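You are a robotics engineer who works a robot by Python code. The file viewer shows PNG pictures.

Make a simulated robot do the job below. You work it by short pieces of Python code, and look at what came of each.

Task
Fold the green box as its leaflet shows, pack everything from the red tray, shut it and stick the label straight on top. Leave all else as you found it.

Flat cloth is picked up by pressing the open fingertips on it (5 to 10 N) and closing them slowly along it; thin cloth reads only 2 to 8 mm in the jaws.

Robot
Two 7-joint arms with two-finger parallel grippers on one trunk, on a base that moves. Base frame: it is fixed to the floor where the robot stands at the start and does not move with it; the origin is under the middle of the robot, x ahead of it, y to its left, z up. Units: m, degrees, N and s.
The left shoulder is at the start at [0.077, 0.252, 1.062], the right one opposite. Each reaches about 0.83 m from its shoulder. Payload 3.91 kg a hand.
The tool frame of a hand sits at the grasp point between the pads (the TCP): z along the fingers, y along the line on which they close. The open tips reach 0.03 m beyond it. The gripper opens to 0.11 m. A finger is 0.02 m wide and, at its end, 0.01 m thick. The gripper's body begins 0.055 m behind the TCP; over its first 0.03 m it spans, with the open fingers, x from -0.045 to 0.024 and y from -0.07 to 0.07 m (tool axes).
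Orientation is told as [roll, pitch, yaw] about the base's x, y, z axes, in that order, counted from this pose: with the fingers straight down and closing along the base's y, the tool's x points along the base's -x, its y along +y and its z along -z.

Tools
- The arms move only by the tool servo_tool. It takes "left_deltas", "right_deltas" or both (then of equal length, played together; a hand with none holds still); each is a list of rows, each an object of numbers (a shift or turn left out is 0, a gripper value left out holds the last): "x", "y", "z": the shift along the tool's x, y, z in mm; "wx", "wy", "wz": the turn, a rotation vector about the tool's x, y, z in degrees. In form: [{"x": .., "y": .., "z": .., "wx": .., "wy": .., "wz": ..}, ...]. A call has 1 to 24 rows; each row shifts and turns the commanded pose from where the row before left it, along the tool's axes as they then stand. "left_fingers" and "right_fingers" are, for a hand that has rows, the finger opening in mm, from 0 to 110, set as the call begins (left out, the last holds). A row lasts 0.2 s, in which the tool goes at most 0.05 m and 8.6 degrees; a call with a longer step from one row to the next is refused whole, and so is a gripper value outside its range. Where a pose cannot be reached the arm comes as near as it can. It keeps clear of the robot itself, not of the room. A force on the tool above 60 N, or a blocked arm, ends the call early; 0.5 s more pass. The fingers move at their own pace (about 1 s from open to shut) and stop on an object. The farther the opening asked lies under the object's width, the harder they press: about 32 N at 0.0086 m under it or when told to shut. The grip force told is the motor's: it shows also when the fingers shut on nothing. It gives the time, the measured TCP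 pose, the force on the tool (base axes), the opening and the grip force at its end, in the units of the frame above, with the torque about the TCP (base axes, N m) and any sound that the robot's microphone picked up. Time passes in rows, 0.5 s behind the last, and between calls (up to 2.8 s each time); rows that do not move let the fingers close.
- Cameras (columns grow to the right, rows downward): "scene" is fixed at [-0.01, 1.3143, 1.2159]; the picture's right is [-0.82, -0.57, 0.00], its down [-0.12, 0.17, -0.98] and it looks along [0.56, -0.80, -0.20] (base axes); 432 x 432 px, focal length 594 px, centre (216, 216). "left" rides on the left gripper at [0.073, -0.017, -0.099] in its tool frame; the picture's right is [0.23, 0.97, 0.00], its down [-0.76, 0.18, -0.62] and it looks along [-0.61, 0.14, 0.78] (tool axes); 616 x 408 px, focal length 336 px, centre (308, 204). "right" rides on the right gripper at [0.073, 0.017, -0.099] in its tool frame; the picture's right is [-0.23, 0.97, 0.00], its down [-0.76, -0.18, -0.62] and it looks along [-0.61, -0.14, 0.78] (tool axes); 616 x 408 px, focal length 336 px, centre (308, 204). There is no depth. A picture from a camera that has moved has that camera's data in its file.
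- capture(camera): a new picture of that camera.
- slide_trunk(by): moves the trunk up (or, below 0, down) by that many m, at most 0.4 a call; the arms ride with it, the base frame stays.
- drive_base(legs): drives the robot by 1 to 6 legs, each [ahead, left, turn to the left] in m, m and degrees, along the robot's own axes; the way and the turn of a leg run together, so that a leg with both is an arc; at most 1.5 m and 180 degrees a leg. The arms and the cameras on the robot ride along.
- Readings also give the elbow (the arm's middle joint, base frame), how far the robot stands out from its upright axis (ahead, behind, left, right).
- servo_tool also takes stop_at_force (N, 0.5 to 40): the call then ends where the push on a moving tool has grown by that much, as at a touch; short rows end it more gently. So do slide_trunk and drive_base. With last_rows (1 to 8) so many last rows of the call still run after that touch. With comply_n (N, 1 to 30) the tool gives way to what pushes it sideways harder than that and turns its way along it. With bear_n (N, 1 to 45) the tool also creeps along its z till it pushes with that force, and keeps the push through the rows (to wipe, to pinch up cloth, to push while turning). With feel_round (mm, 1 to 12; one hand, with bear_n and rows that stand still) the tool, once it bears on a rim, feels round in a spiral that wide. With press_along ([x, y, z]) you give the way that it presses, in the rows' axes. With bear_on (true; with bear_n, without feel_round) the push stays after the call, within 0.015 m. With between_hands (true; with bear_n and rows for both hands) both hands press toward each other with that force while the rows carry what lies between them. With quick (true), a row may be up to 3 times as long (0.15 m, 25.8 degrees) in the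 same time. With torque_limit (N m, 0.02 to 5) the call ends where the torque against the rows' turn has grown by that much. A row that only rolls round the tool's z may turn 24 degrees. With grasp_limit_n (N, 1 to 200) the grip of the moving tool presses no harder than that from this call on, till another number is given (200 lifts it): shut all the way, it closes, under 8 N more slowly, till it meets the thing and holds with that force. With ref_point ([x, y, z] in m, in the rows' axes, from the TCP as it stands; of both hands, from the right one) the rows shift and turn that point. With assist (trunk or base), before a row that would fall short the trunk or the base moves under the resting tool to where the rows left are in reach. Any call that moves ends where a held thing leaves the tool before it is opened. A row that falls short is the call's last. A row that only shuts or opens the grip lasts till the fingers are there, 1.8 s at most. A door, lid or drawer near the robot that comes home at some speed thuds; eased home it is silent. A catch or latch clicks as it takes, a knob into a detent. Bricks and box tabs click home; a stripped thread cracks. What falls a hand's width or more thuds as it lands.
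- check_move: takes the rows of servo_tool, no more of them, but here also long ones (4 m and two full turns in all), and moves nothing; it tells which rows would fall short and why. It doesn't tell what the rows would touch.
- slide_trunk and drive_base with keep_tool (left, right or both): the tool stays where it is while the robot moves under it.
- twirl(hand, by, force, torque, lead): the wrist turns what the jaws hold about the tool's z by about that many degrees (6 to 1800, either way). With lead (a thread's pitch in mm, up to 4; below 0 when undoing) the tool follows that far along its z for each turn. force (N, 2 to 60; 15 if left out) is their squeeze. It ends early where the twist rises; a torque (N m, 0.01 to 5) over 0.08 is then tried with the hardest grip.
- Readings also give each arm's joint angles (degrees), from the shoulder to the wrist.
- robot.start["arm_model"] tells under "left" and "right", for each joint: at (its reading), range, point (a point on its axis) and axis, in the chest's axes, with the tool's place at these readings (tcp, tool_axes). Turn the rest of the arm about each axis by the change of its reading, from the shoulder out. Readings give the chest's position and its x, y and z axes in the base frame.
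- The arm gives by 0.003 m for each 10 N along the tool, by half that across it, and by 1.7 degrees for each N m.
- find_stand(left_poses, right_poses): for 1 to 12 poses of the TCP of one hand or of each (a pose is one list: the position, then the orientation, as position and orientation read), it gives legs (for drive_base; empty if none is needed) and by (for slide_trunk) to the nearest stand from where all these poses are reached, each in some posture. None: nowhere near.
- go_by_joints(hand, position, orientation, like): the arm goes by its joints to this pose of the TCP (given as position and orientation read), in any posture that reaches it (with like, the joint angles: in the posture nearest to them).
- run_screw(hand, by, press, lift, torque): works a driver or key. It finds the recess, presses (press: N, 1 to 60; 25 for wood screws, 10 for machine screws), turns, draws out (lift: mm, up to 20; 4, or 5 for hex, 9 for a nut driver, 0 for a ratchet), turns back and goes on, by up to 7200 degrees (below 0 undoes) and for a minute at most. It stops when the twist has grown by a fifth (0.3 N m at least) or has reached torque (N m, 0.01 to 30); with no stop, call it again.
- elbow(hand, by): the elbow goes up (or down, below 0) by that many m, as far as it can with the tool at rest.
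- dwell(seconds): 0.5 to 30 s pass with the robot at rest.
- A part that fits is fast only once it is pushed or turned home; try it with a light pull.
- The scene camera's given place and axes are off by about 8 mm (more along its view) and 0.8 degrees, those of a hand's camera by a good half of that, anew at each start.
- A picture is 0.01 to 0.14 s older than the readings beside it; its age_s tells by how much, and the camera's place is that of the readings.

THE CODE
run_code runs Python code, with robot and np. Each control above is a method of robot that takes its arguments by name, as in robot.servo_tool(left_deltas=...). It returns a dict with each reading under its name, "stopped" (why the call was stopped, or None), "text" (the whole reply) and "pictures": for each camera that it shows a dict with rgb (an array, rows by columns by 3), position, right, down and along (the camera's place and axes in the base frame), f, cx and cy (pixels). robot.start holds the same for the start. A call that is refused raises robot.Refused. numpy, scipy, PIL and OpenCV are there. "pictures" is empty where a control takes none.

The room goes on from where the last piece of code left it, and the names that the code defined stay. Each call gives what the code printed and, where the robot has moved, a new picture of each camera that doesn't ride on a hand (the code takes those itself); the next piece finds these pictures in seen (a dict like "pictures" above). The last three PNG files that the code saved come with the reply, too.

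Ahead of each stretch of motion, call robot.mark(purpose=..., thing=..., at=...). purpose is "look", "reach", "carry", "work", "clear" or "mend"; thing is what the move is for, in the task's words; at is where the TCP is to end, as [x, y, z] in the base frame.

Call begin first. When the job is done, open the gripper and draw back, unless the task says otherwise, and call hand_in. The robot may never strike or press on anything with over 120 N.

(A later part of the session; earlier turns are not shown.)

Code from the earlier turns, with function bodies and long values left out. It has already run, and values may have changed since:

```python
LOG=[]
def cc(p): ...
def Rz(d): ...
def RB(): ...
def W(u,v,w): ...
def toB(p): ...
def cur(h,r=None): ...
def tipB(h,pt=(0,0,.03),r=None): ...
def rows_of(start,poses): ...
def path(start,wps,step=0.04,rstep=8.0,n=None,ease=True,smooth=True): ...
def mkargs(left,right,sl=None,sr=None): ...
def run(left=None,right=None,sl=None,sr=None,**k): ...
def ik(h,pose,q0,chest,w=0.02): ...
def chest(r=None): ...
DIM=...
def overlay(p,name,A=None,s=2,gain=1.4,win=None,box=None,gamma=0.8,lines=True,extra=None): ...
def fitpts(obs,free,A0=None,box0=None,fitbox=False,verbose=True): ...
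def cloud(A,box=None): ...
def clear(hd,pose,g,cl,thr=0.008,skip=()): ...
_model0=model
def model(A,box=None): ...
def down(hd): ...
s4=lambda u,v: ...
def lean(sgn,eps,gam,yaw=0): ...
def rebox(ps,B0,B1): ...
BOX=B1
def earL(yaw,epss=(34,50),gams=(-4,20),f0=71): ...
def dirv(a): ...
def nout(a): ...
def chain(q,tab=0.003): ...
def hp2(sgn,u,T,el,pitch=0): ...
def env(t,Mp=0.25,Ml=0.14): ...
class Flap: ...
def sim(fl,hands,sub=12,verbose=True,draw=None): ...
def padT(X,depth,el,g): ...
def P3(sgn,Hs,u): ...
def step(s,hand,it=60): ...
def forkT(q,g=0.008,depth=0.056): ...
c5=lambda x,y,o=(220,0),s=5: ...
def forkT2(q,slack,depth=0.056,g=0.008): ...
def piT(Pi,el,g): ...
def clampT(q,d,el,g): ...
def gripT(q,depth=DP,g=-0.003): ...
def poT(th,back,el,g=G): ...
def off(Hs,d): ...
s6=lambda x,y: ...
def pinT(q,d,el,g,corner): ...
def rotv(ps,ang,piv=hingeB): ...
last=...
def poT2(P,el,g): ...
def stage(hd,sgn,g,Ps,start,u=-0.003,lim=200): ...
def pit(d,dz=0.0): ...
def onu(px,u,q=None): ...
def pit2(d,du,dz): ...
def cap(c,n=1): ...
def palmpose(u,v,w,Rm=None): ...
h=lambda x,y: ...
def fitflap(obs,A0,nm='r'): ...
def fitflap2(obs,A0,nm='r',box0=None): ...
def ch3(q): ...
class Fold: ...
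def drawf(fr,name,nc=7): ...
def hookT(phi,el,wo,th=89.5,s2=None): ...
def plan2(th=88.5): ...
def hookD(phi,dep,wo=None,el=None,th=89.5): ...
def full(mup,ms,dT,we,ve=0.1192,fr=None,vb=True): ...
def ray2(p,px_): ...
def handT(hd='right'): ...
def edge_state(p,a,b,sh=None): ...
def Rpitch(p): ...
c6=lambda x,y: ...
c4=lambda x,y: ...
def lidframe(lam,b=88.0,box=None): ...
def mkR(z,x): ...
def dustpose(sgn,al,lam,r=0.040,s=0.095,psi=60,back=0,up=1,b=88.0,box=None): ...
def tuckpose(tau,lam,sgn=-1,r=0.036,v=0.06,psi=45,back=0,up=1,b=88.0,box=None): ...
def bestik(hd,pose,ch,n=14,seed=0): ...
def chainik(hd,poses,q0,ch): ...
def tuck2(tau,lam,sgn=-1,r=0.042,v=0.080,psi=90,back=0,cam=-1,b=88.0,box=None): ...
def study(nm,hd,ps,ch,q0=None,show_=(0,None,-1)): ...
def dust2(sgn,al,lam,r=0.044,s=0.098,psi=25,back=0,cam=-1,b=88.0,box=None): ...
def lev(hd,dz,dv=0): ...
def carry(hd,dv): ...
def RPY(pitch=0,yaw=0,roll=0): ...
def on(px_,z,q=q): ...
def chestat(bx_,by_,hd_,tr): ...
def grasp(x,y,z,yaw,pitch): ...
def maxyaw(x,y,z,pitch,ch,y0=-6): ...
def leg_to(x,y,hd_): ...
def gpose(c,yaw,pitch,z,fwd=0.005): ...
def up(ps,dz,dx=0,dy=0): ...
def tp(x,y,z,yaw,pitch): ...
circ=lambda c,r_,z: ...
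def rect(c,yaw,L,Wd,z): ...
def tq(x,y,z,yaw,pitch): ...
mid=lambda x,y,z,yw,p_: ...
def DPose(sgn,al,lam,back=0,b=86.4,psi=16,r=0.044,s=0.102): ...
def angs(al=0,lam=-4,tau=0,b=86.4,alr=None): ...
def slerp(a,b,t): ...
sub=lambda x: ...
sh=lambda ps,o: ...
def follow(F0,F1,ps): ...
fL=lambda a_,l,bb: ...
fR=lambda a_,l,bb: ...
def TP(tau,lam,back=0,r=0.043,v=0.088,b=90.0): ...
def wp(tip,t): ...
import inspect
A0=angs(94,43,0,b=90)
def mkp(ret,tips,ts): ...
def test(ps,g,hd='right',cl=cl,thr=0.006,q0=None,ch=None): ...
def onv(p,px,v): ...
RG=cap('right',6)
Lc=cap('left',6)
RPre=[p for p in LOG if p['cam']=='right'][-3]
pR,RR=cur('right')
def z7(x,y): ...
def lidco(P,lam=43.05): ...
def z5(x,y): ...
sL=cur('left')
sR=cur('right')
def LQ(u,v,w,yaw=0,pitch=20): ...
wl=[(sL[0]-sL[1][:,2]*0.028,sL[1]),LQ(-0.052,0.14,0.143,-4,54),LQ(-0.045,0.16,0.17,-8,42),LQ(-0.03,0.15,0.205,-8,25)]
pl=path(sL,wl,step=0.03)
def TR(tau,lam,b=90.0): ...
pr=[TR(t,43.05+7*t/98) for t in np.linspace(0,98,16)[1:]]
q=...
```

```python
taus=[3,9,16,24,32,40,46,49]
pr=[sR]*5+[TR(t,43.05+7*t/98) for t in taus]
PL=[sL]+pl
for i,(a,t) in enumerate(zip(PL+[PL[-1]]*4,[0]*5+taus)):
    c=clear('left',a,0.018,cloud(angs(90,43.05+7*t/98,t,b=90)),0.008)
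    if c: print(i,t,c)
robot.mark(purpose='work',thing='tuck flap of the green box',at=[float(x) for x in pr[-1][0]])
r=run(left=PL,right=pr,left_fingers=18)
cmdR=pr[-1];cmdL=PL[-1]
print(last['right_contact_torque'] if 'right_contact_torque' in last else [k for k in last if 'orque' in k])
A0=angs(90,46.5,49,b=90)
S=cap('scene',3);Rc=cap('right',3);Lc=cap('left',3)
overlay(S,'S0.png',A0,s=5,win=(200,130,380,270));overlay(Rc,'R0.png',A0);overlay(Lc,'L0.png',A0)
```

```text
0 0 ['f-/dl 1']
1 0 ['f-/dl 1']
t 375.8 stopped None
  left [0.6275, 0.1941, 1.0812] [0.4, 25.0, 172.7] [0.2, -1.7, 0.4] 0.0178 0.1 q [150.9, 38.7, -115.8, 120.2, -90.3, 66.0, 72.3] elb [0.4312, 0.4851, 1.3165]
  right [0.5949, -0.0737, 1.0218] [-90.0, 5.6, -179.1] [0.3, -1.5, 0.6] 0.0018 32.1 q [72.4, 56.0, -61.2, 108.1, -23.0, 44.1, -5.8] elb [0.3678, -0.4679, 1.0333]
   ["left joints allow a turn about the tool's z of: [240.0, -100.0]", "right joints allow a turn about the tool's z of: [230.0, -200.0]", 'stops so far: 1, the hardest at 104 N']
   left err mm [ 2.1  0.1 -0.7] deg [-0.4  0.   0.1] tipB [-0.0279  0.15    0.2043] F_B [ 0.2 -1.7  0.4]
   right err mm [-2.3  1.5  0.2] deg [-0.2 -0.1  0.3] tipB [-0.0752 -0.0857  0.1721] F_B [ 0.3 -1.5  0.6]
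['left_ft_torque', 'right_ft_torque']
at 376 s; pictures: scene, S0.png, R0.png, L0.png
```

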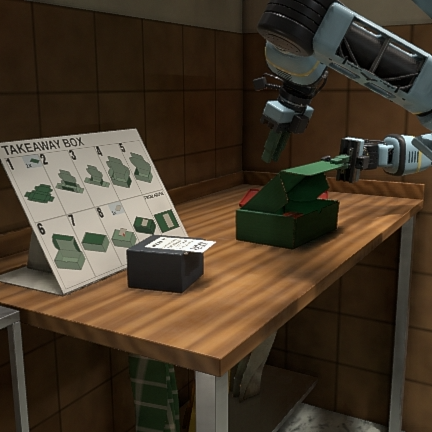

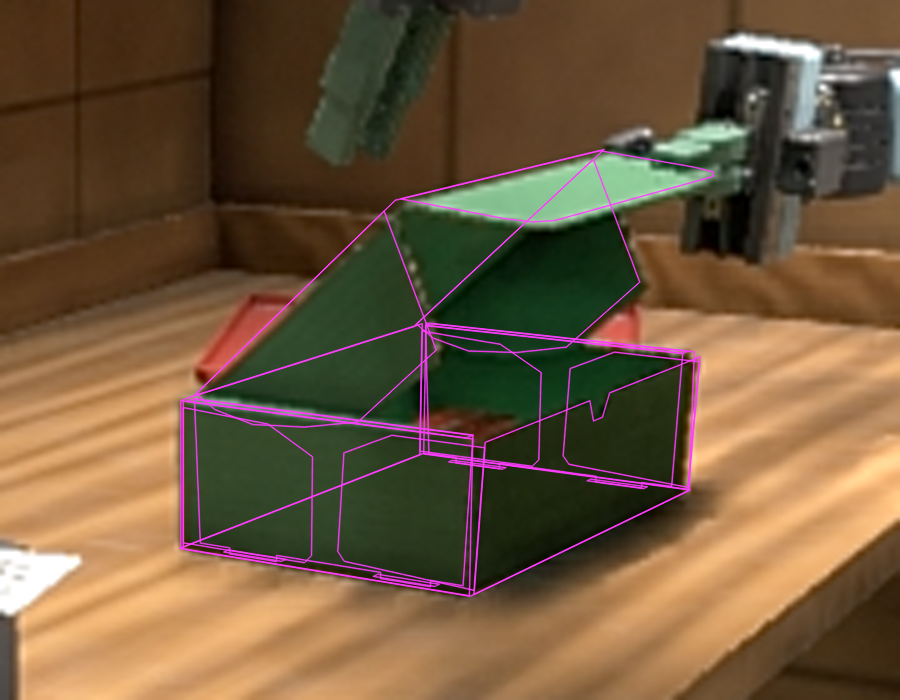

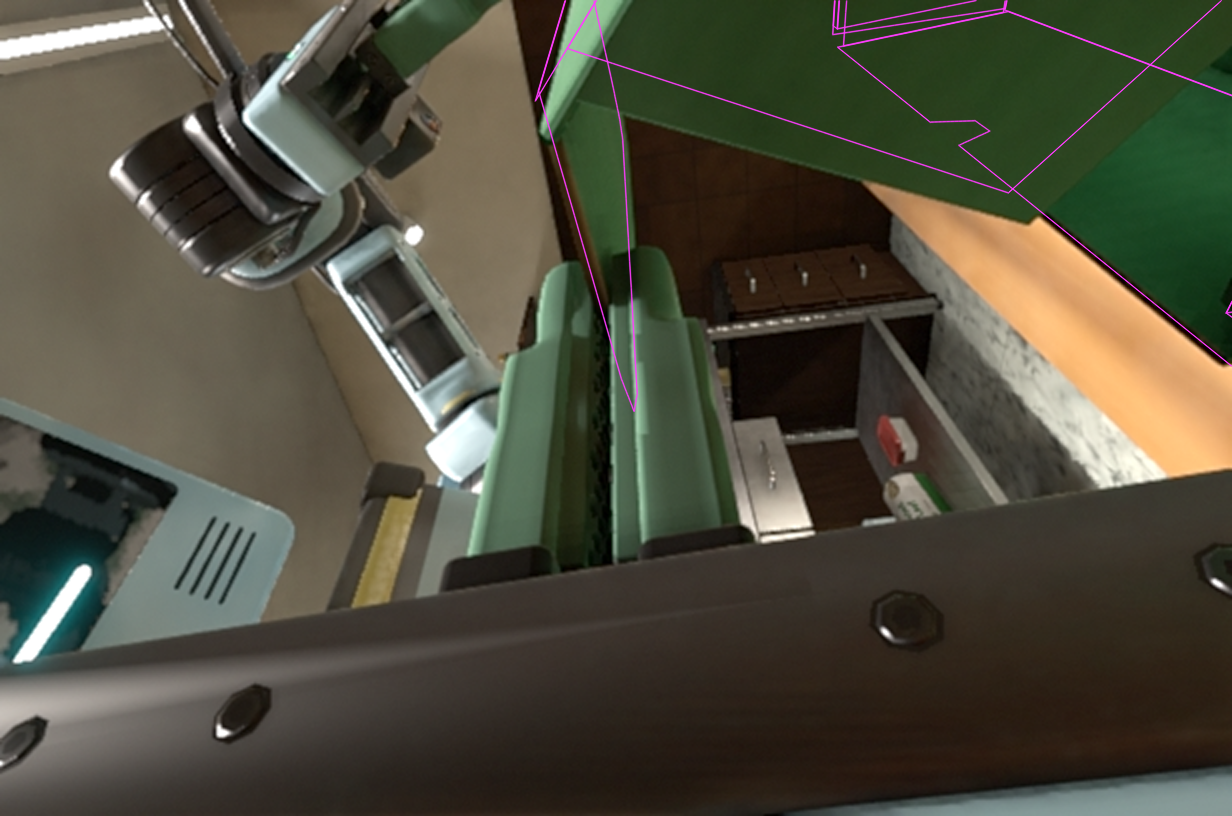

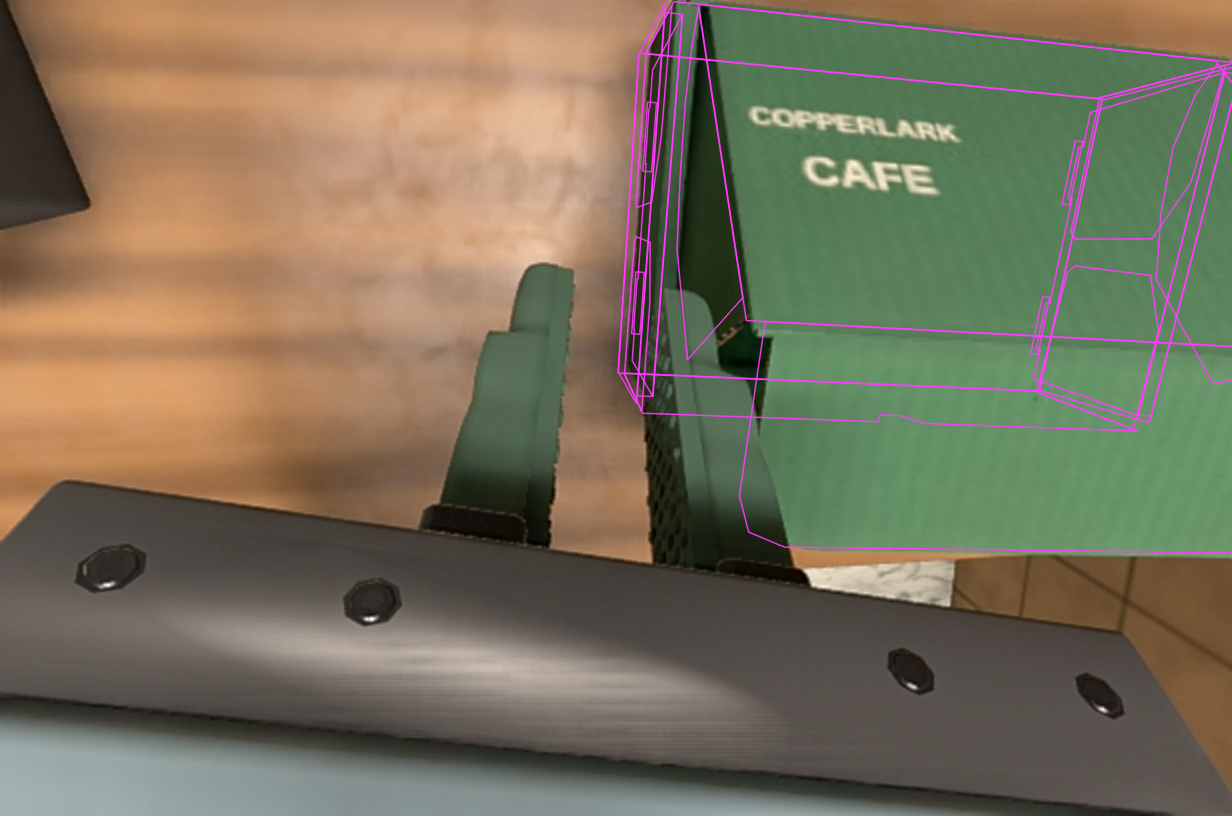

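```python
seq=[(52,47),(59,47.6),(66,48.3),(73,49.2),(80,50.2),(86,51.5),(91.5,53),(95.5,54.7),(97.5,56.5),(97.5,58)]
pr=[TR(t,l,b=90-1.0*max(0,(t-70)/27.5)) for t,l in seq]
pl=path(cur('left'),[LQ(-0.028,0.10,0.198,-4,18),LQ(-0.026,0.045,0.165,0,12)],n=len(pr))
for i,(a,b_,(t,l)) in enumerate(zip(pl,pr,seq)):
    cl_=cloud(angs(90,l,t,b=90));print(i,clear('left',a,0.0,cl_,0.012),clear('right',b_,0.002,cl_,0.006,skip=('tuck',)))
print(robot.check_move(**mkargs(pl,pr))['text'])
robot.mark(purpose='work',thing='tuck flap of the green box',at=[float(x) for x in pr[-1][0]])
r=run(left=pl,right=pr,left_fingers=0)
cmdR=pr[-1];cmdL=pl[-1]
print(last['right_ft_torque'])
A0=angs(90,58,97.5,b=89)
S=cap('scene',3);Rc=cap('right',3);Lc=cap('left',3)
overlay(S,'S0.png',A0,s=6,win=(220,150,370,260));overlay(Rc,'R0.png',A0);overlay(Lc,'L0.png',A0)
```

```text
0 [] []
1 [] []
2 [] []
3 [] []
4 [] []
5 [] []
6 [] ['f+/dr 6']
7 [] ['f+/dr 3']
8 [] ['f+/dr 2']
9 [] ['f+/dr 2']
every row is in reach
t 378.1 stopped None
  left [0.635, 0.0888, 1.0439] [-0.3, 12.3, -179.8] [0.1, -0.4, -0.2] 0.0 13.3 q [142.9, 16.9, -112.9, 101.5, -77.3, 70.0, 79.0] elb [0.4895, 0.3685, 1.3096]
  right [0.6061, -0.0767, 0.9633] [-89.2, 65.3, -178.5] [-0.4, -0.2, 2.5] 0.0017 32.2 q [58.4, 47.6, -48.0, 100.1, -35.6, 52.0, -63.5] elb [0.3567, -0.4372, 0.9756]
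   ["left joints allow a turn about the tool's z of: [250.0, -110.0]", "right joints allow a turn about the tool's z of: [300.0, -130.0]", 'stops so far: 1, the hardest at 104 N']
   left err mm [-1.4  1.5 -0.1] deg [ 0.3 -0.3 -0.1] tipB [-0.0273  0.0467  0.1649] F_B [ 0.1 -0.4 -0.2]
   right err mm [ 0.8 -1.6  0.3] deg [-0.3  0.1  0.1] tipB [-0.0639 -0.0888  0.1134] F_B [-0.4 -0.2  2.5]
[-0.14, 0.11, 0.03]
at 378 s; pictures: scene, S0.png, R0.png, L0.png
```

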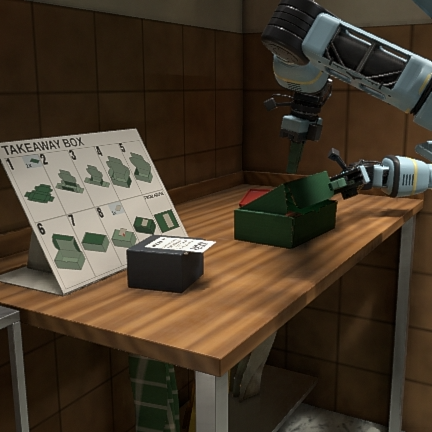

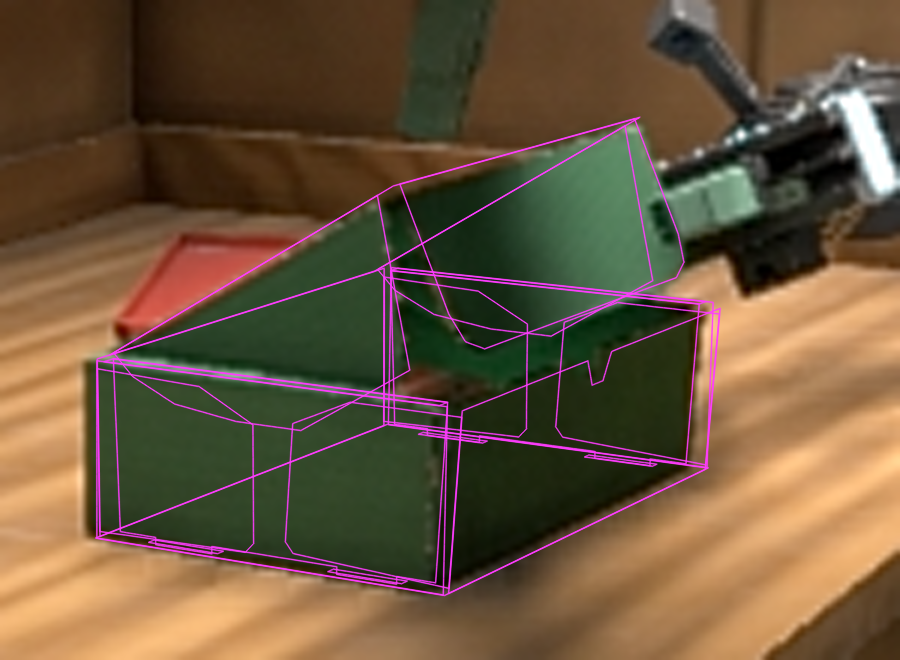

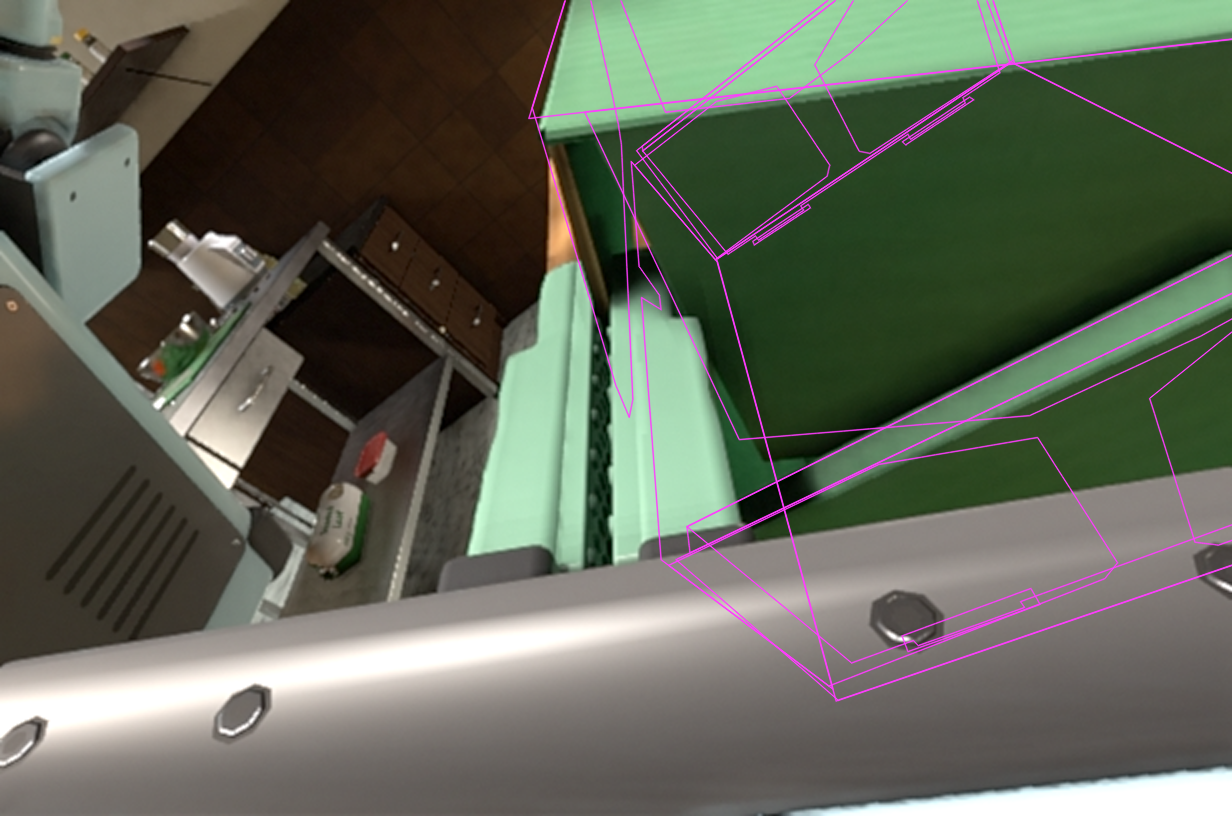

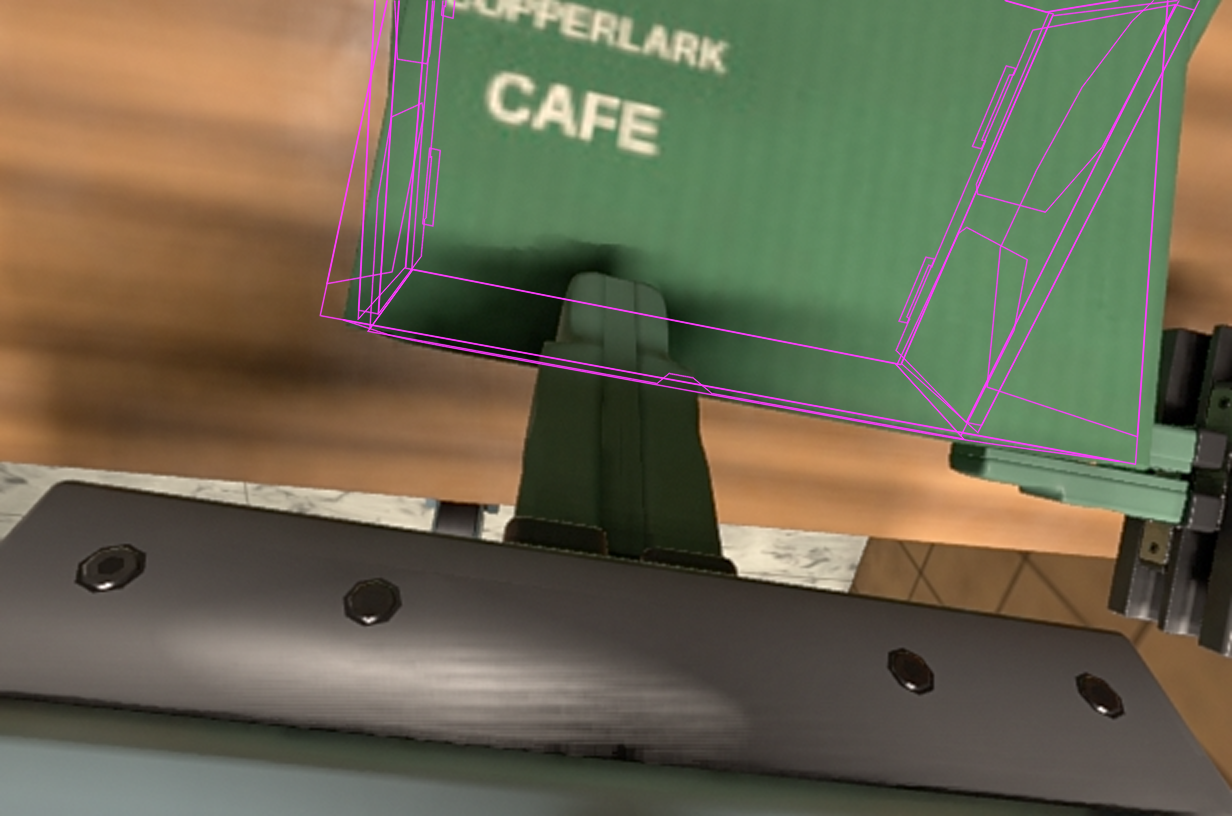

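```python
S=cap('scene',10);Rc=cap('right',4)
overlay(S,'S0.png',A0,s=10,win=(228,165,348,255),lines=False,gain=2.0,gamma=0.7)
overlay(Rc,'R0.png',A0,s=4,win=(250,30,616,290),lines=False,gain=1.6,gamma=0.7)
```

```text
at 378 s; pictures: S0.png, R0.png
```

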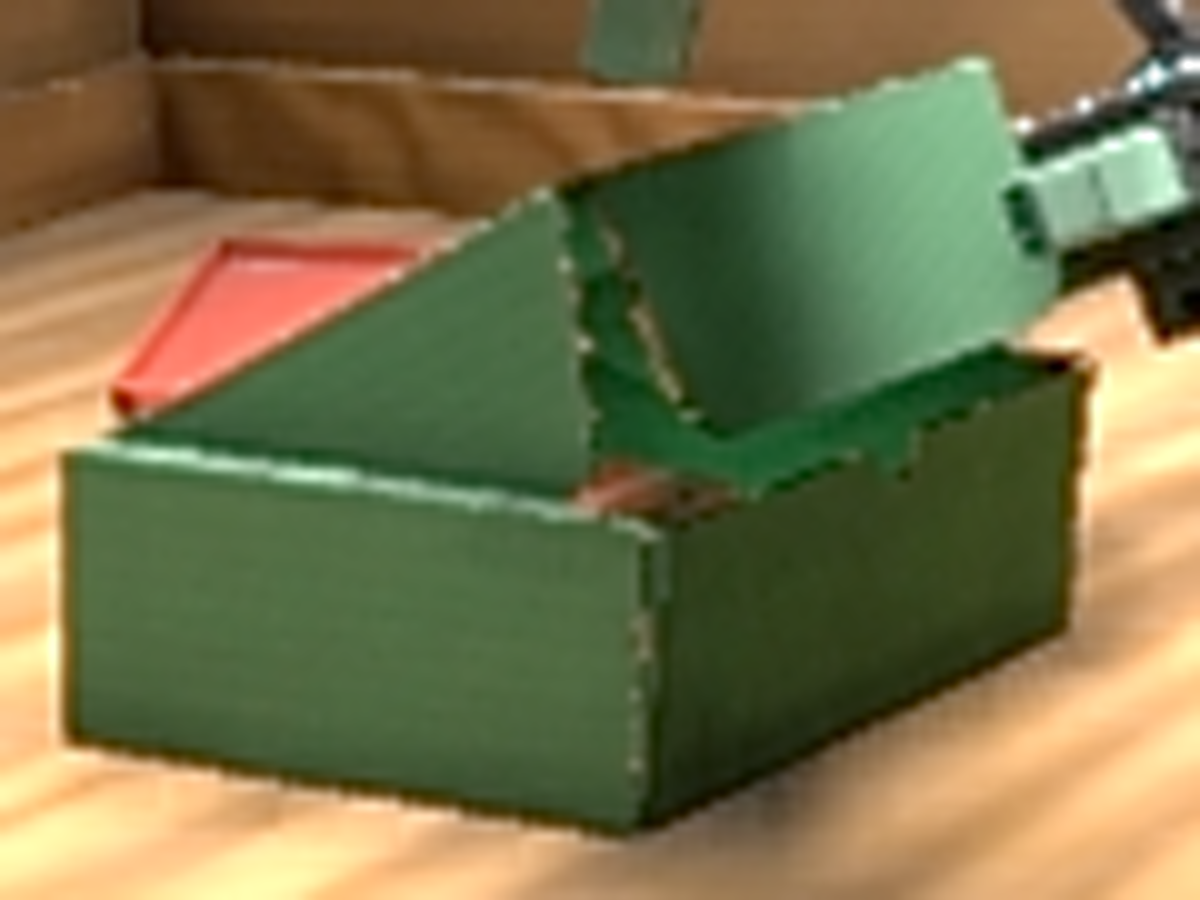

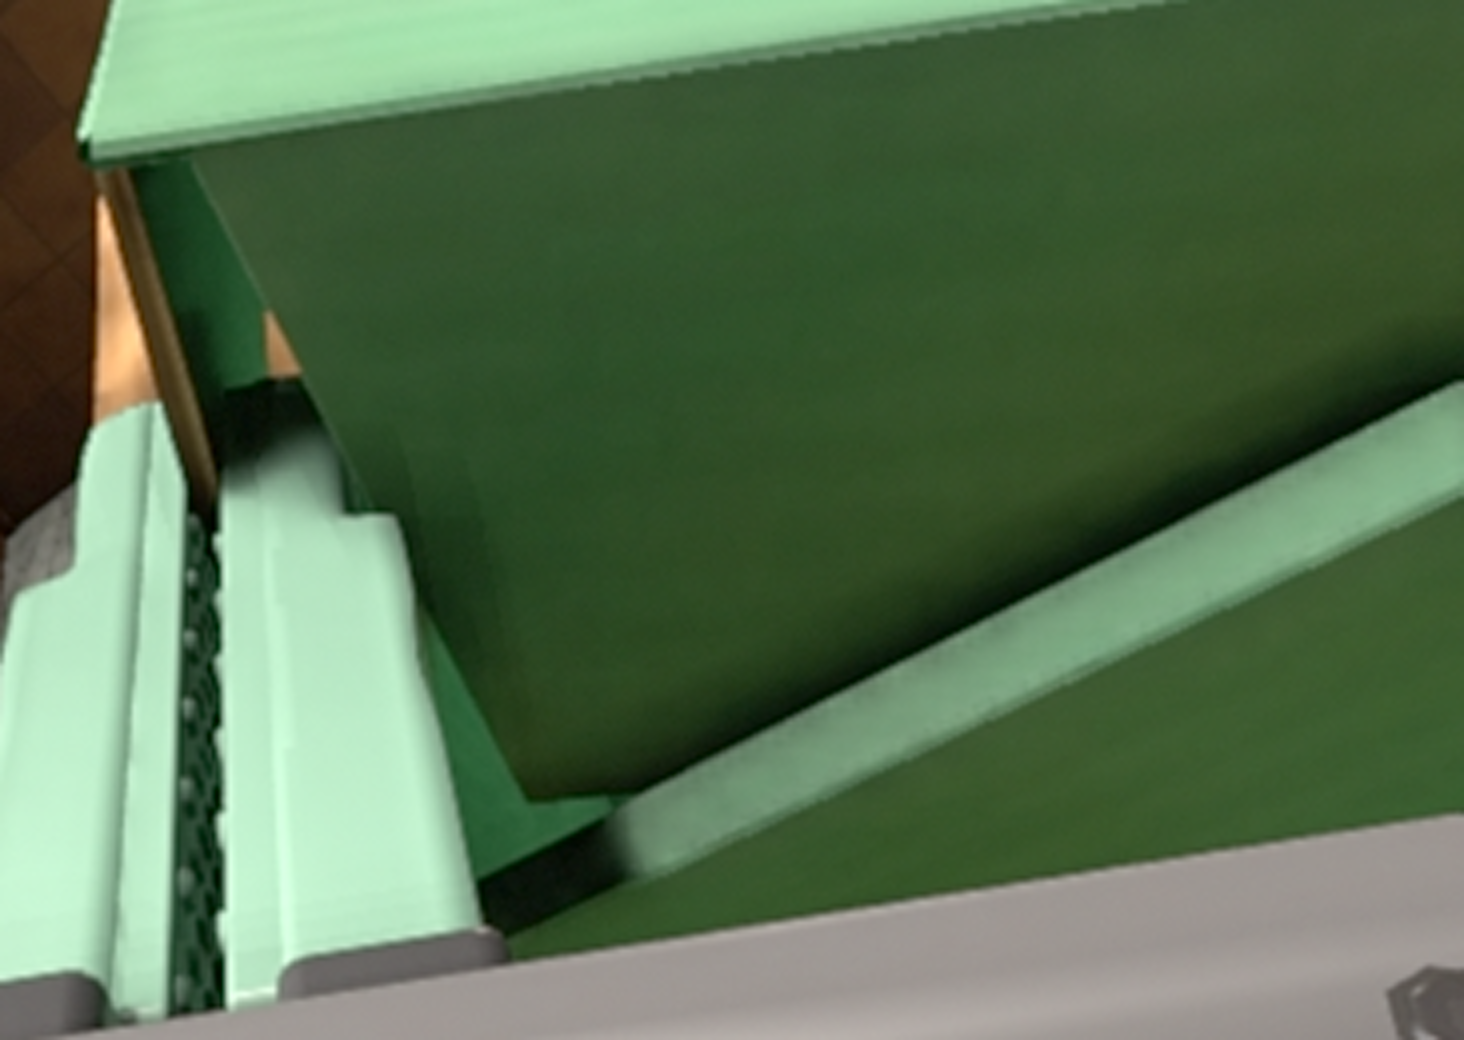

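```python
def s10(x,y): return np.array([228+x/10-0.45,165+y/10-0.45])
def r4(x,y): return np.array([250+x/4-0.375,30+y/4-0.375])
print(DIM)
obs=[(S,'sl',0,s10(66,738)),(S,'sl',1,s10(64,455)),(S,'sl',3,s10(632,830)),(S,'f',1,s10(668,530)),(S,'f',7,s10(1066,622)),(S,'f',6,s10(1090,364)),
(S,'lid',1,s10(552,190)),(S,'lid',2,s10(983,62)),(S,'tuck',3,s10(725,438)),
(Lc,'lid',1,np.array(h(345,320))),(Lc,'lid',2,np.array(h(1150,465))),(Rc,'lid',2,r4(92,152))]
A1,B1=fitpts(obs,['f','b','lid','tuck'],A0,fitbox=True)
print('lam',A1['lid']+A1['b']-90)
M,F=model(A1,B1)
def toB2(p,b): return Rz(np.degrees(b[2])).T@(np.array(p)-[b[0],b[1],b[3]])
print(np.round([toB2(p,B1) for p in M['tuck']],4));print(np.round([toB2(p,B1) for p in M['f']],4))
overlay(S,'S0.png',A1,s=10,win=(228,165,348,255),box=B1,gain=2.0,gamma=0.7);overlay(Rc,'R0.png',A1,box=B1);overlay(Lc,'L0.png',A1,box=B1)
```

```text
{'a': 0.078, 'b': 0.1222, 'H': 0.071, 'be': 0.119, 'Ho': 0.0725, 'br': 0.0068, 'Hi': 0.0703, 'Hb': 0.0725, 'Ll': 0.1483, 'bl': 0.1097, 'Ht': 0.069, 't': 0.0015}
{'f': np.float64(86.7), 'b': np.float64(96.2), 'lid': np.float64(52.6), 'tuck': np.float64(100.6)} box [0.6796 0.0381 0.0164 0.8497] 0.9368089832731749 res [-0.4  0.5 -0.3 -0.6  0.5  0.5  0.  -0.   0.   0.5  0.  -0.4  4.  -1.9  1.  -0.7  0.2  0.8  0.3 -0.3 -0.4 -2.9 -0.5 -0.1]
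lam 58.7415709470622
[[-0.0566  0.1045  0.1505]
 [-0.0749  0.1045  0.1019]
 [-0.0792  0.1     0.0906]
 [-0.0809  0.088   0.086 ]
 [-0.0809 -0.088   0.086 ]
 [-0.0792 -0.1     0.0906]
 [-0.0749 -0.1045  0.1019]
 [-0.0566 -0.1045  0.1505]]
[[-0.078   0.119   0.0015]
 [-0.082   0.119   0.0724]
 [-0.082   0.011   0.0724]
 [-0.0814  0.005   0.0614]
 [-0.0814 -0.005   0.0614]
 [-0.082  -0.011   0.0724]
 [-0.082  -0.119   0.0724]
 [-0.078  -0.119   0.0015]]
at 378 s; pictures: S0.png, R0.png, L0.png
```

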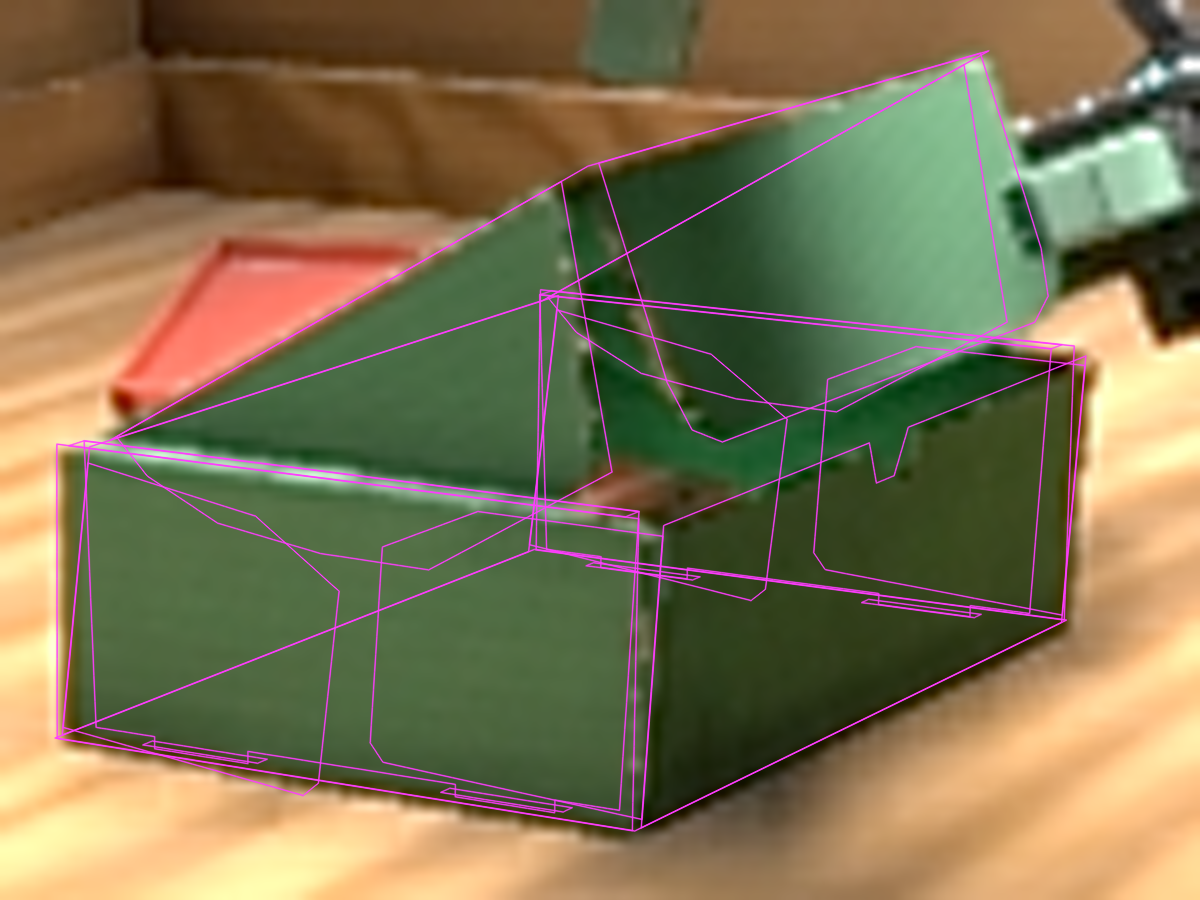

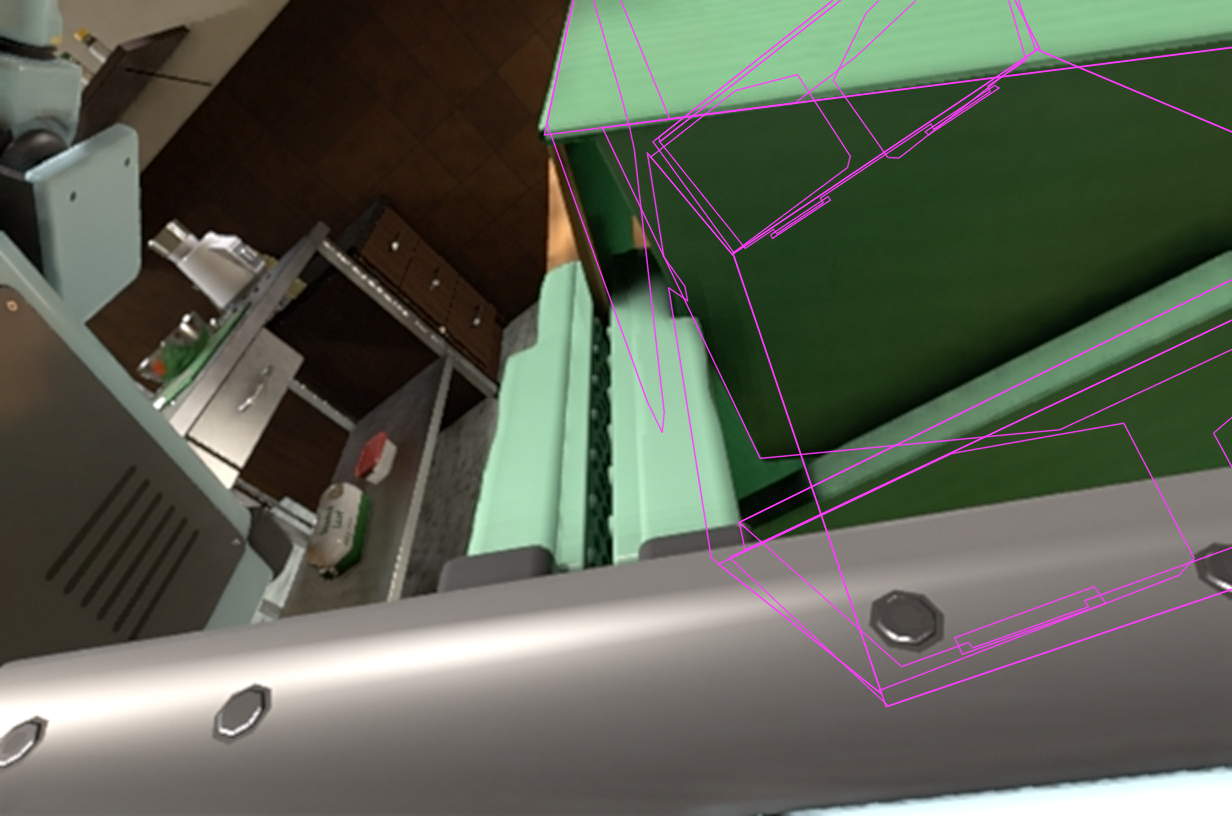

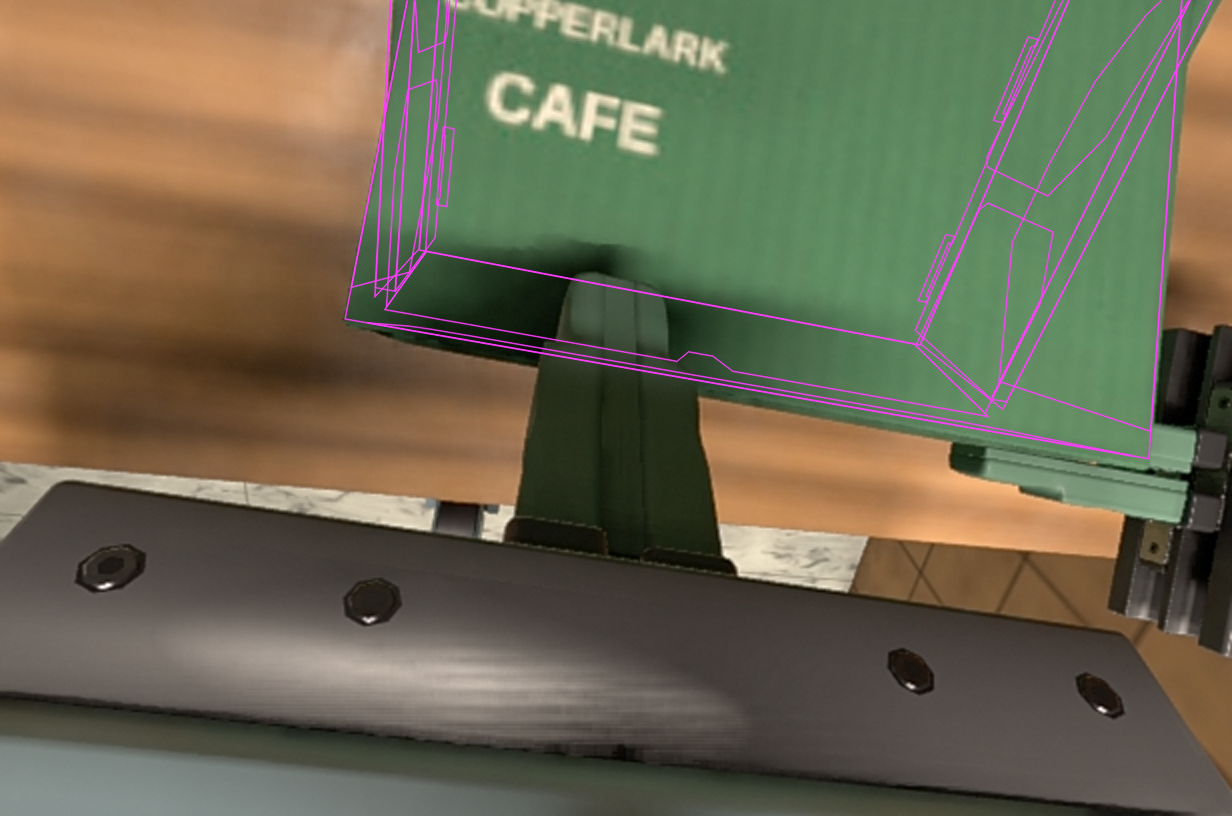

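```python
pR,RR=cur('right')
print('tuck dir',np.degrees(np.arctan2(-(RB().T@-RR[:,0])[0],(RB().T@-RR[:,0])[2])),'tip',tipB('right'))
def ontz(p,px,z,pose):
    q=cc(p);d=np.array(q['along'])+np.array(q['right'])*(px[0]-q['cx'])/q['f']+np.array(q['down'])*(px[1]-q['cy'])/q['f']
    o=pose[1].T@(np.array(q['position'])-pose[0]);d=pose[1].T@d;return o+d*(z-o[2])/d[2]
out={}
for nm,px,z in [('corner',(92,158),0.0062),('lidedge',(1190,0),0.0062),('lidedge2',(600,86),0.0062),('dust root',(190,158),0.0062),('dust end',(528,798),0.0062),('ridge in a',(640,795),0.0045),('ridge in b',(1460,380),0.0045),('ridge out a',(640,880),-0.005),('ridge out b',(1460,495),-0.005)]:
    t=ontz(Rc,r4(*px),z,(pR,RR));P=toB(pR+RR@t);out[nm]=P;print(nm,np.round(t,4),np.round(P,4))
d=out['corner']-out['lidedge'];print('lam',np.degrees(np.arctan2(-d[0],d[2])))
d=out['ridge in b']-out['ridge in a'];print('ridge slope',np.degrees(np.arctan2(d[2],d[0])))
d=out['ridge out b']-out['ridge out a'];print('ridge slope',np.degrees(np.arctan2(d[2],d[0])))
```

```text
tuck dir 155.3040086705909 tip [-0.0639 -0.0888  0.1134]
corner [0.0403 0.0012 0.0062] [-0.0458 -0.1122  0.1497]
lidedge [0.0333 0.073  0.0062] [ 0.0165 -0.112   0.1133]
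lidedge2 [0.0369 0.0355 0.0062] [-0.0161 -0.1121  0.1322]
dust root [0.0387 0.0078 0.0062] [-0.0405 -0.1122  0.1455]
dust end [-0.0272  0.0246  0.0062] [-0.0527 -0.1127  0.0786]
ridge in a [-0.0276  0.0349  0.0045] [-0.0436 -0.1144  0.0739]
ridge in b [0.0011 0.0974 0.0045] [ 0.0252 -0.1139  0.0738]
ridge out a [-0.0287  0.0325 -0.005 ] [-0.0461 -0.1239  0.0739]
ridge out b [-0.0022  0.0921 -0.005 ] [ 0.0191 -0.1235  0.0731]
lam 59.74235392602565
ridge slope -0.02344939194980689
ridge slope -0.7072826815552853
at 378 s; pictures: none, as the robot has not moved
```

```python
BOX0=np.array(BOX).copy()
VB=np.array([BOX[0]+0.0045,BOX[1]-0.003,BOX[2],BOX[3]+0.0005])
sR2=cur('right')
def TV(tau,lam): return tuck2(tau,lam,r=0.043,v=0.088,cam=-1,b=90,box=VB)
print('model vs hand mm',np.round((TV(95.8,59.5)[0]-sR2[0])*1000,1))
def TR2(tau,lam): return follow(TV(95.8,59.5),TV(tau,lam),sR2)
seq=[(98.5,59.7),(101,60.3),(101.5,61.5),(101.5,63),(101.5,64.5),(101.5,66),(101.5,67.2),(101.5,68.2)]
pr=[TR2(t,l) for t,l in seq]
pl=path(cur('left'),[LQ(-0.032,0.040,0.135,0,12)],n=len(pr),ease=False)
for i,(a,b_,(t,l)) in enumerate(zip(pl,pr,seq)):
    cl_=cloud(angs(90,l,t,b=90),VB);print(i,clear('left',a,0.0,cl_,0.012),clear('right',b_,0.002,cl_,0.004,skip=('tuck',)))
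robot.mark(purpose='work',thing='lid of the green box',at=[float(x) for x in pr[-1][0]])
r=run(left=pl,right=pr,stop_at_force=6)
cmdR=pr[-1];cmdL=pl[-1]
print(last['right_ft_torque'])
S=cap('scene',8);Rc=cap('right',3);Lc=cap('left',3)
overlay(S,'S0.png',A0,s=10,win=(228,165,348,255),lines=False,gain=2.0,gamma=0.7)
overlay(Rc,'R0.png',A0,s=4,win=(250,30,616,290),lines=False,gain=1.6,gamma=0.7);overlay(Lc,'L0.png',A0,lines=False)
```

```text
model vs hand mm [ 0.5 -2.3 -2.9]
0 [] ['f+/dr 3']
1 ['f+/lid 10', 'f+/tuck 11', 'f-/lid 10', 'f-/tuck 11'] ['f+/dr 2']
2 ['f+/lid 10', 'f+/tuck 11', 'f-/lid 10', 'f-/tuck 11'] ['f+/dr 2']
3 ['f+/lid 10', 'f+/tuck 12', 'f-/lid 10', 'f-/tuck 12'] ['f+/dr 2']
4 ['f+/lid 10', 'f-/lid 10'] ['f+/dr 2']
5 ['f+/lid 10', 'f-/lid 10'] ['f+/dr 2']
6 ['f+/lid 10', 'f-/lid 10'] ['f+/dr 2']
7 ['f+/lid 8', 'f-/lid 8'] ['f+/dr 2', 'f+/s1r 4', 'f+/s2r 4', 'F+/sr 2', 'F+/s1r 2', 'F+/s2r 2']
t 380.2 stopped None
  left [0.6297, 0.0807, 1.0138] [0.1, 11.9, -179.8] [0.5, 0.2, 0.8] 0.0 13.4 q [140.2, 15.6, -114.3, 102.5, -80.2, 67.5, 81.8] elb [0.4981, 0.3602, 1.2946]
  right [0.6079, -0.0767, 0.9404] [-87.9, 79.3, -177.4] [0.8, 0.2, 3.3] 0.0018 31.9 q [54.5, 44.9, -44.8, 97.4, -38.7, 54.5, -78.5] elb [0.3468, -0.4266, 0.959]
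   ["left joints allow a turn about the tool's z of: [250.0, -90.0]", "right joints allow a turn about the tool's z of: [310.0, -110.0]", 'stops so far: 1, the hardest at 104 N']
   left err mm [-0.8 -1.5 -0.2] deg [-0.1  0.1 -0.2] tipB [-0.0328  0.0384  0.1347] F_B [0.5 0.2 0.8]
   right err mm [ 2.1 -0.   0.7] deg [ 0.   0.4 -0.1] tipB [-0.062  -0.0888  0.0905] F_B [0.8 0.2 3.3]
[-0.26, 0.22, 0.06]
at 380 s; pictures: scene, S0.png, R0.png, L0.png
```

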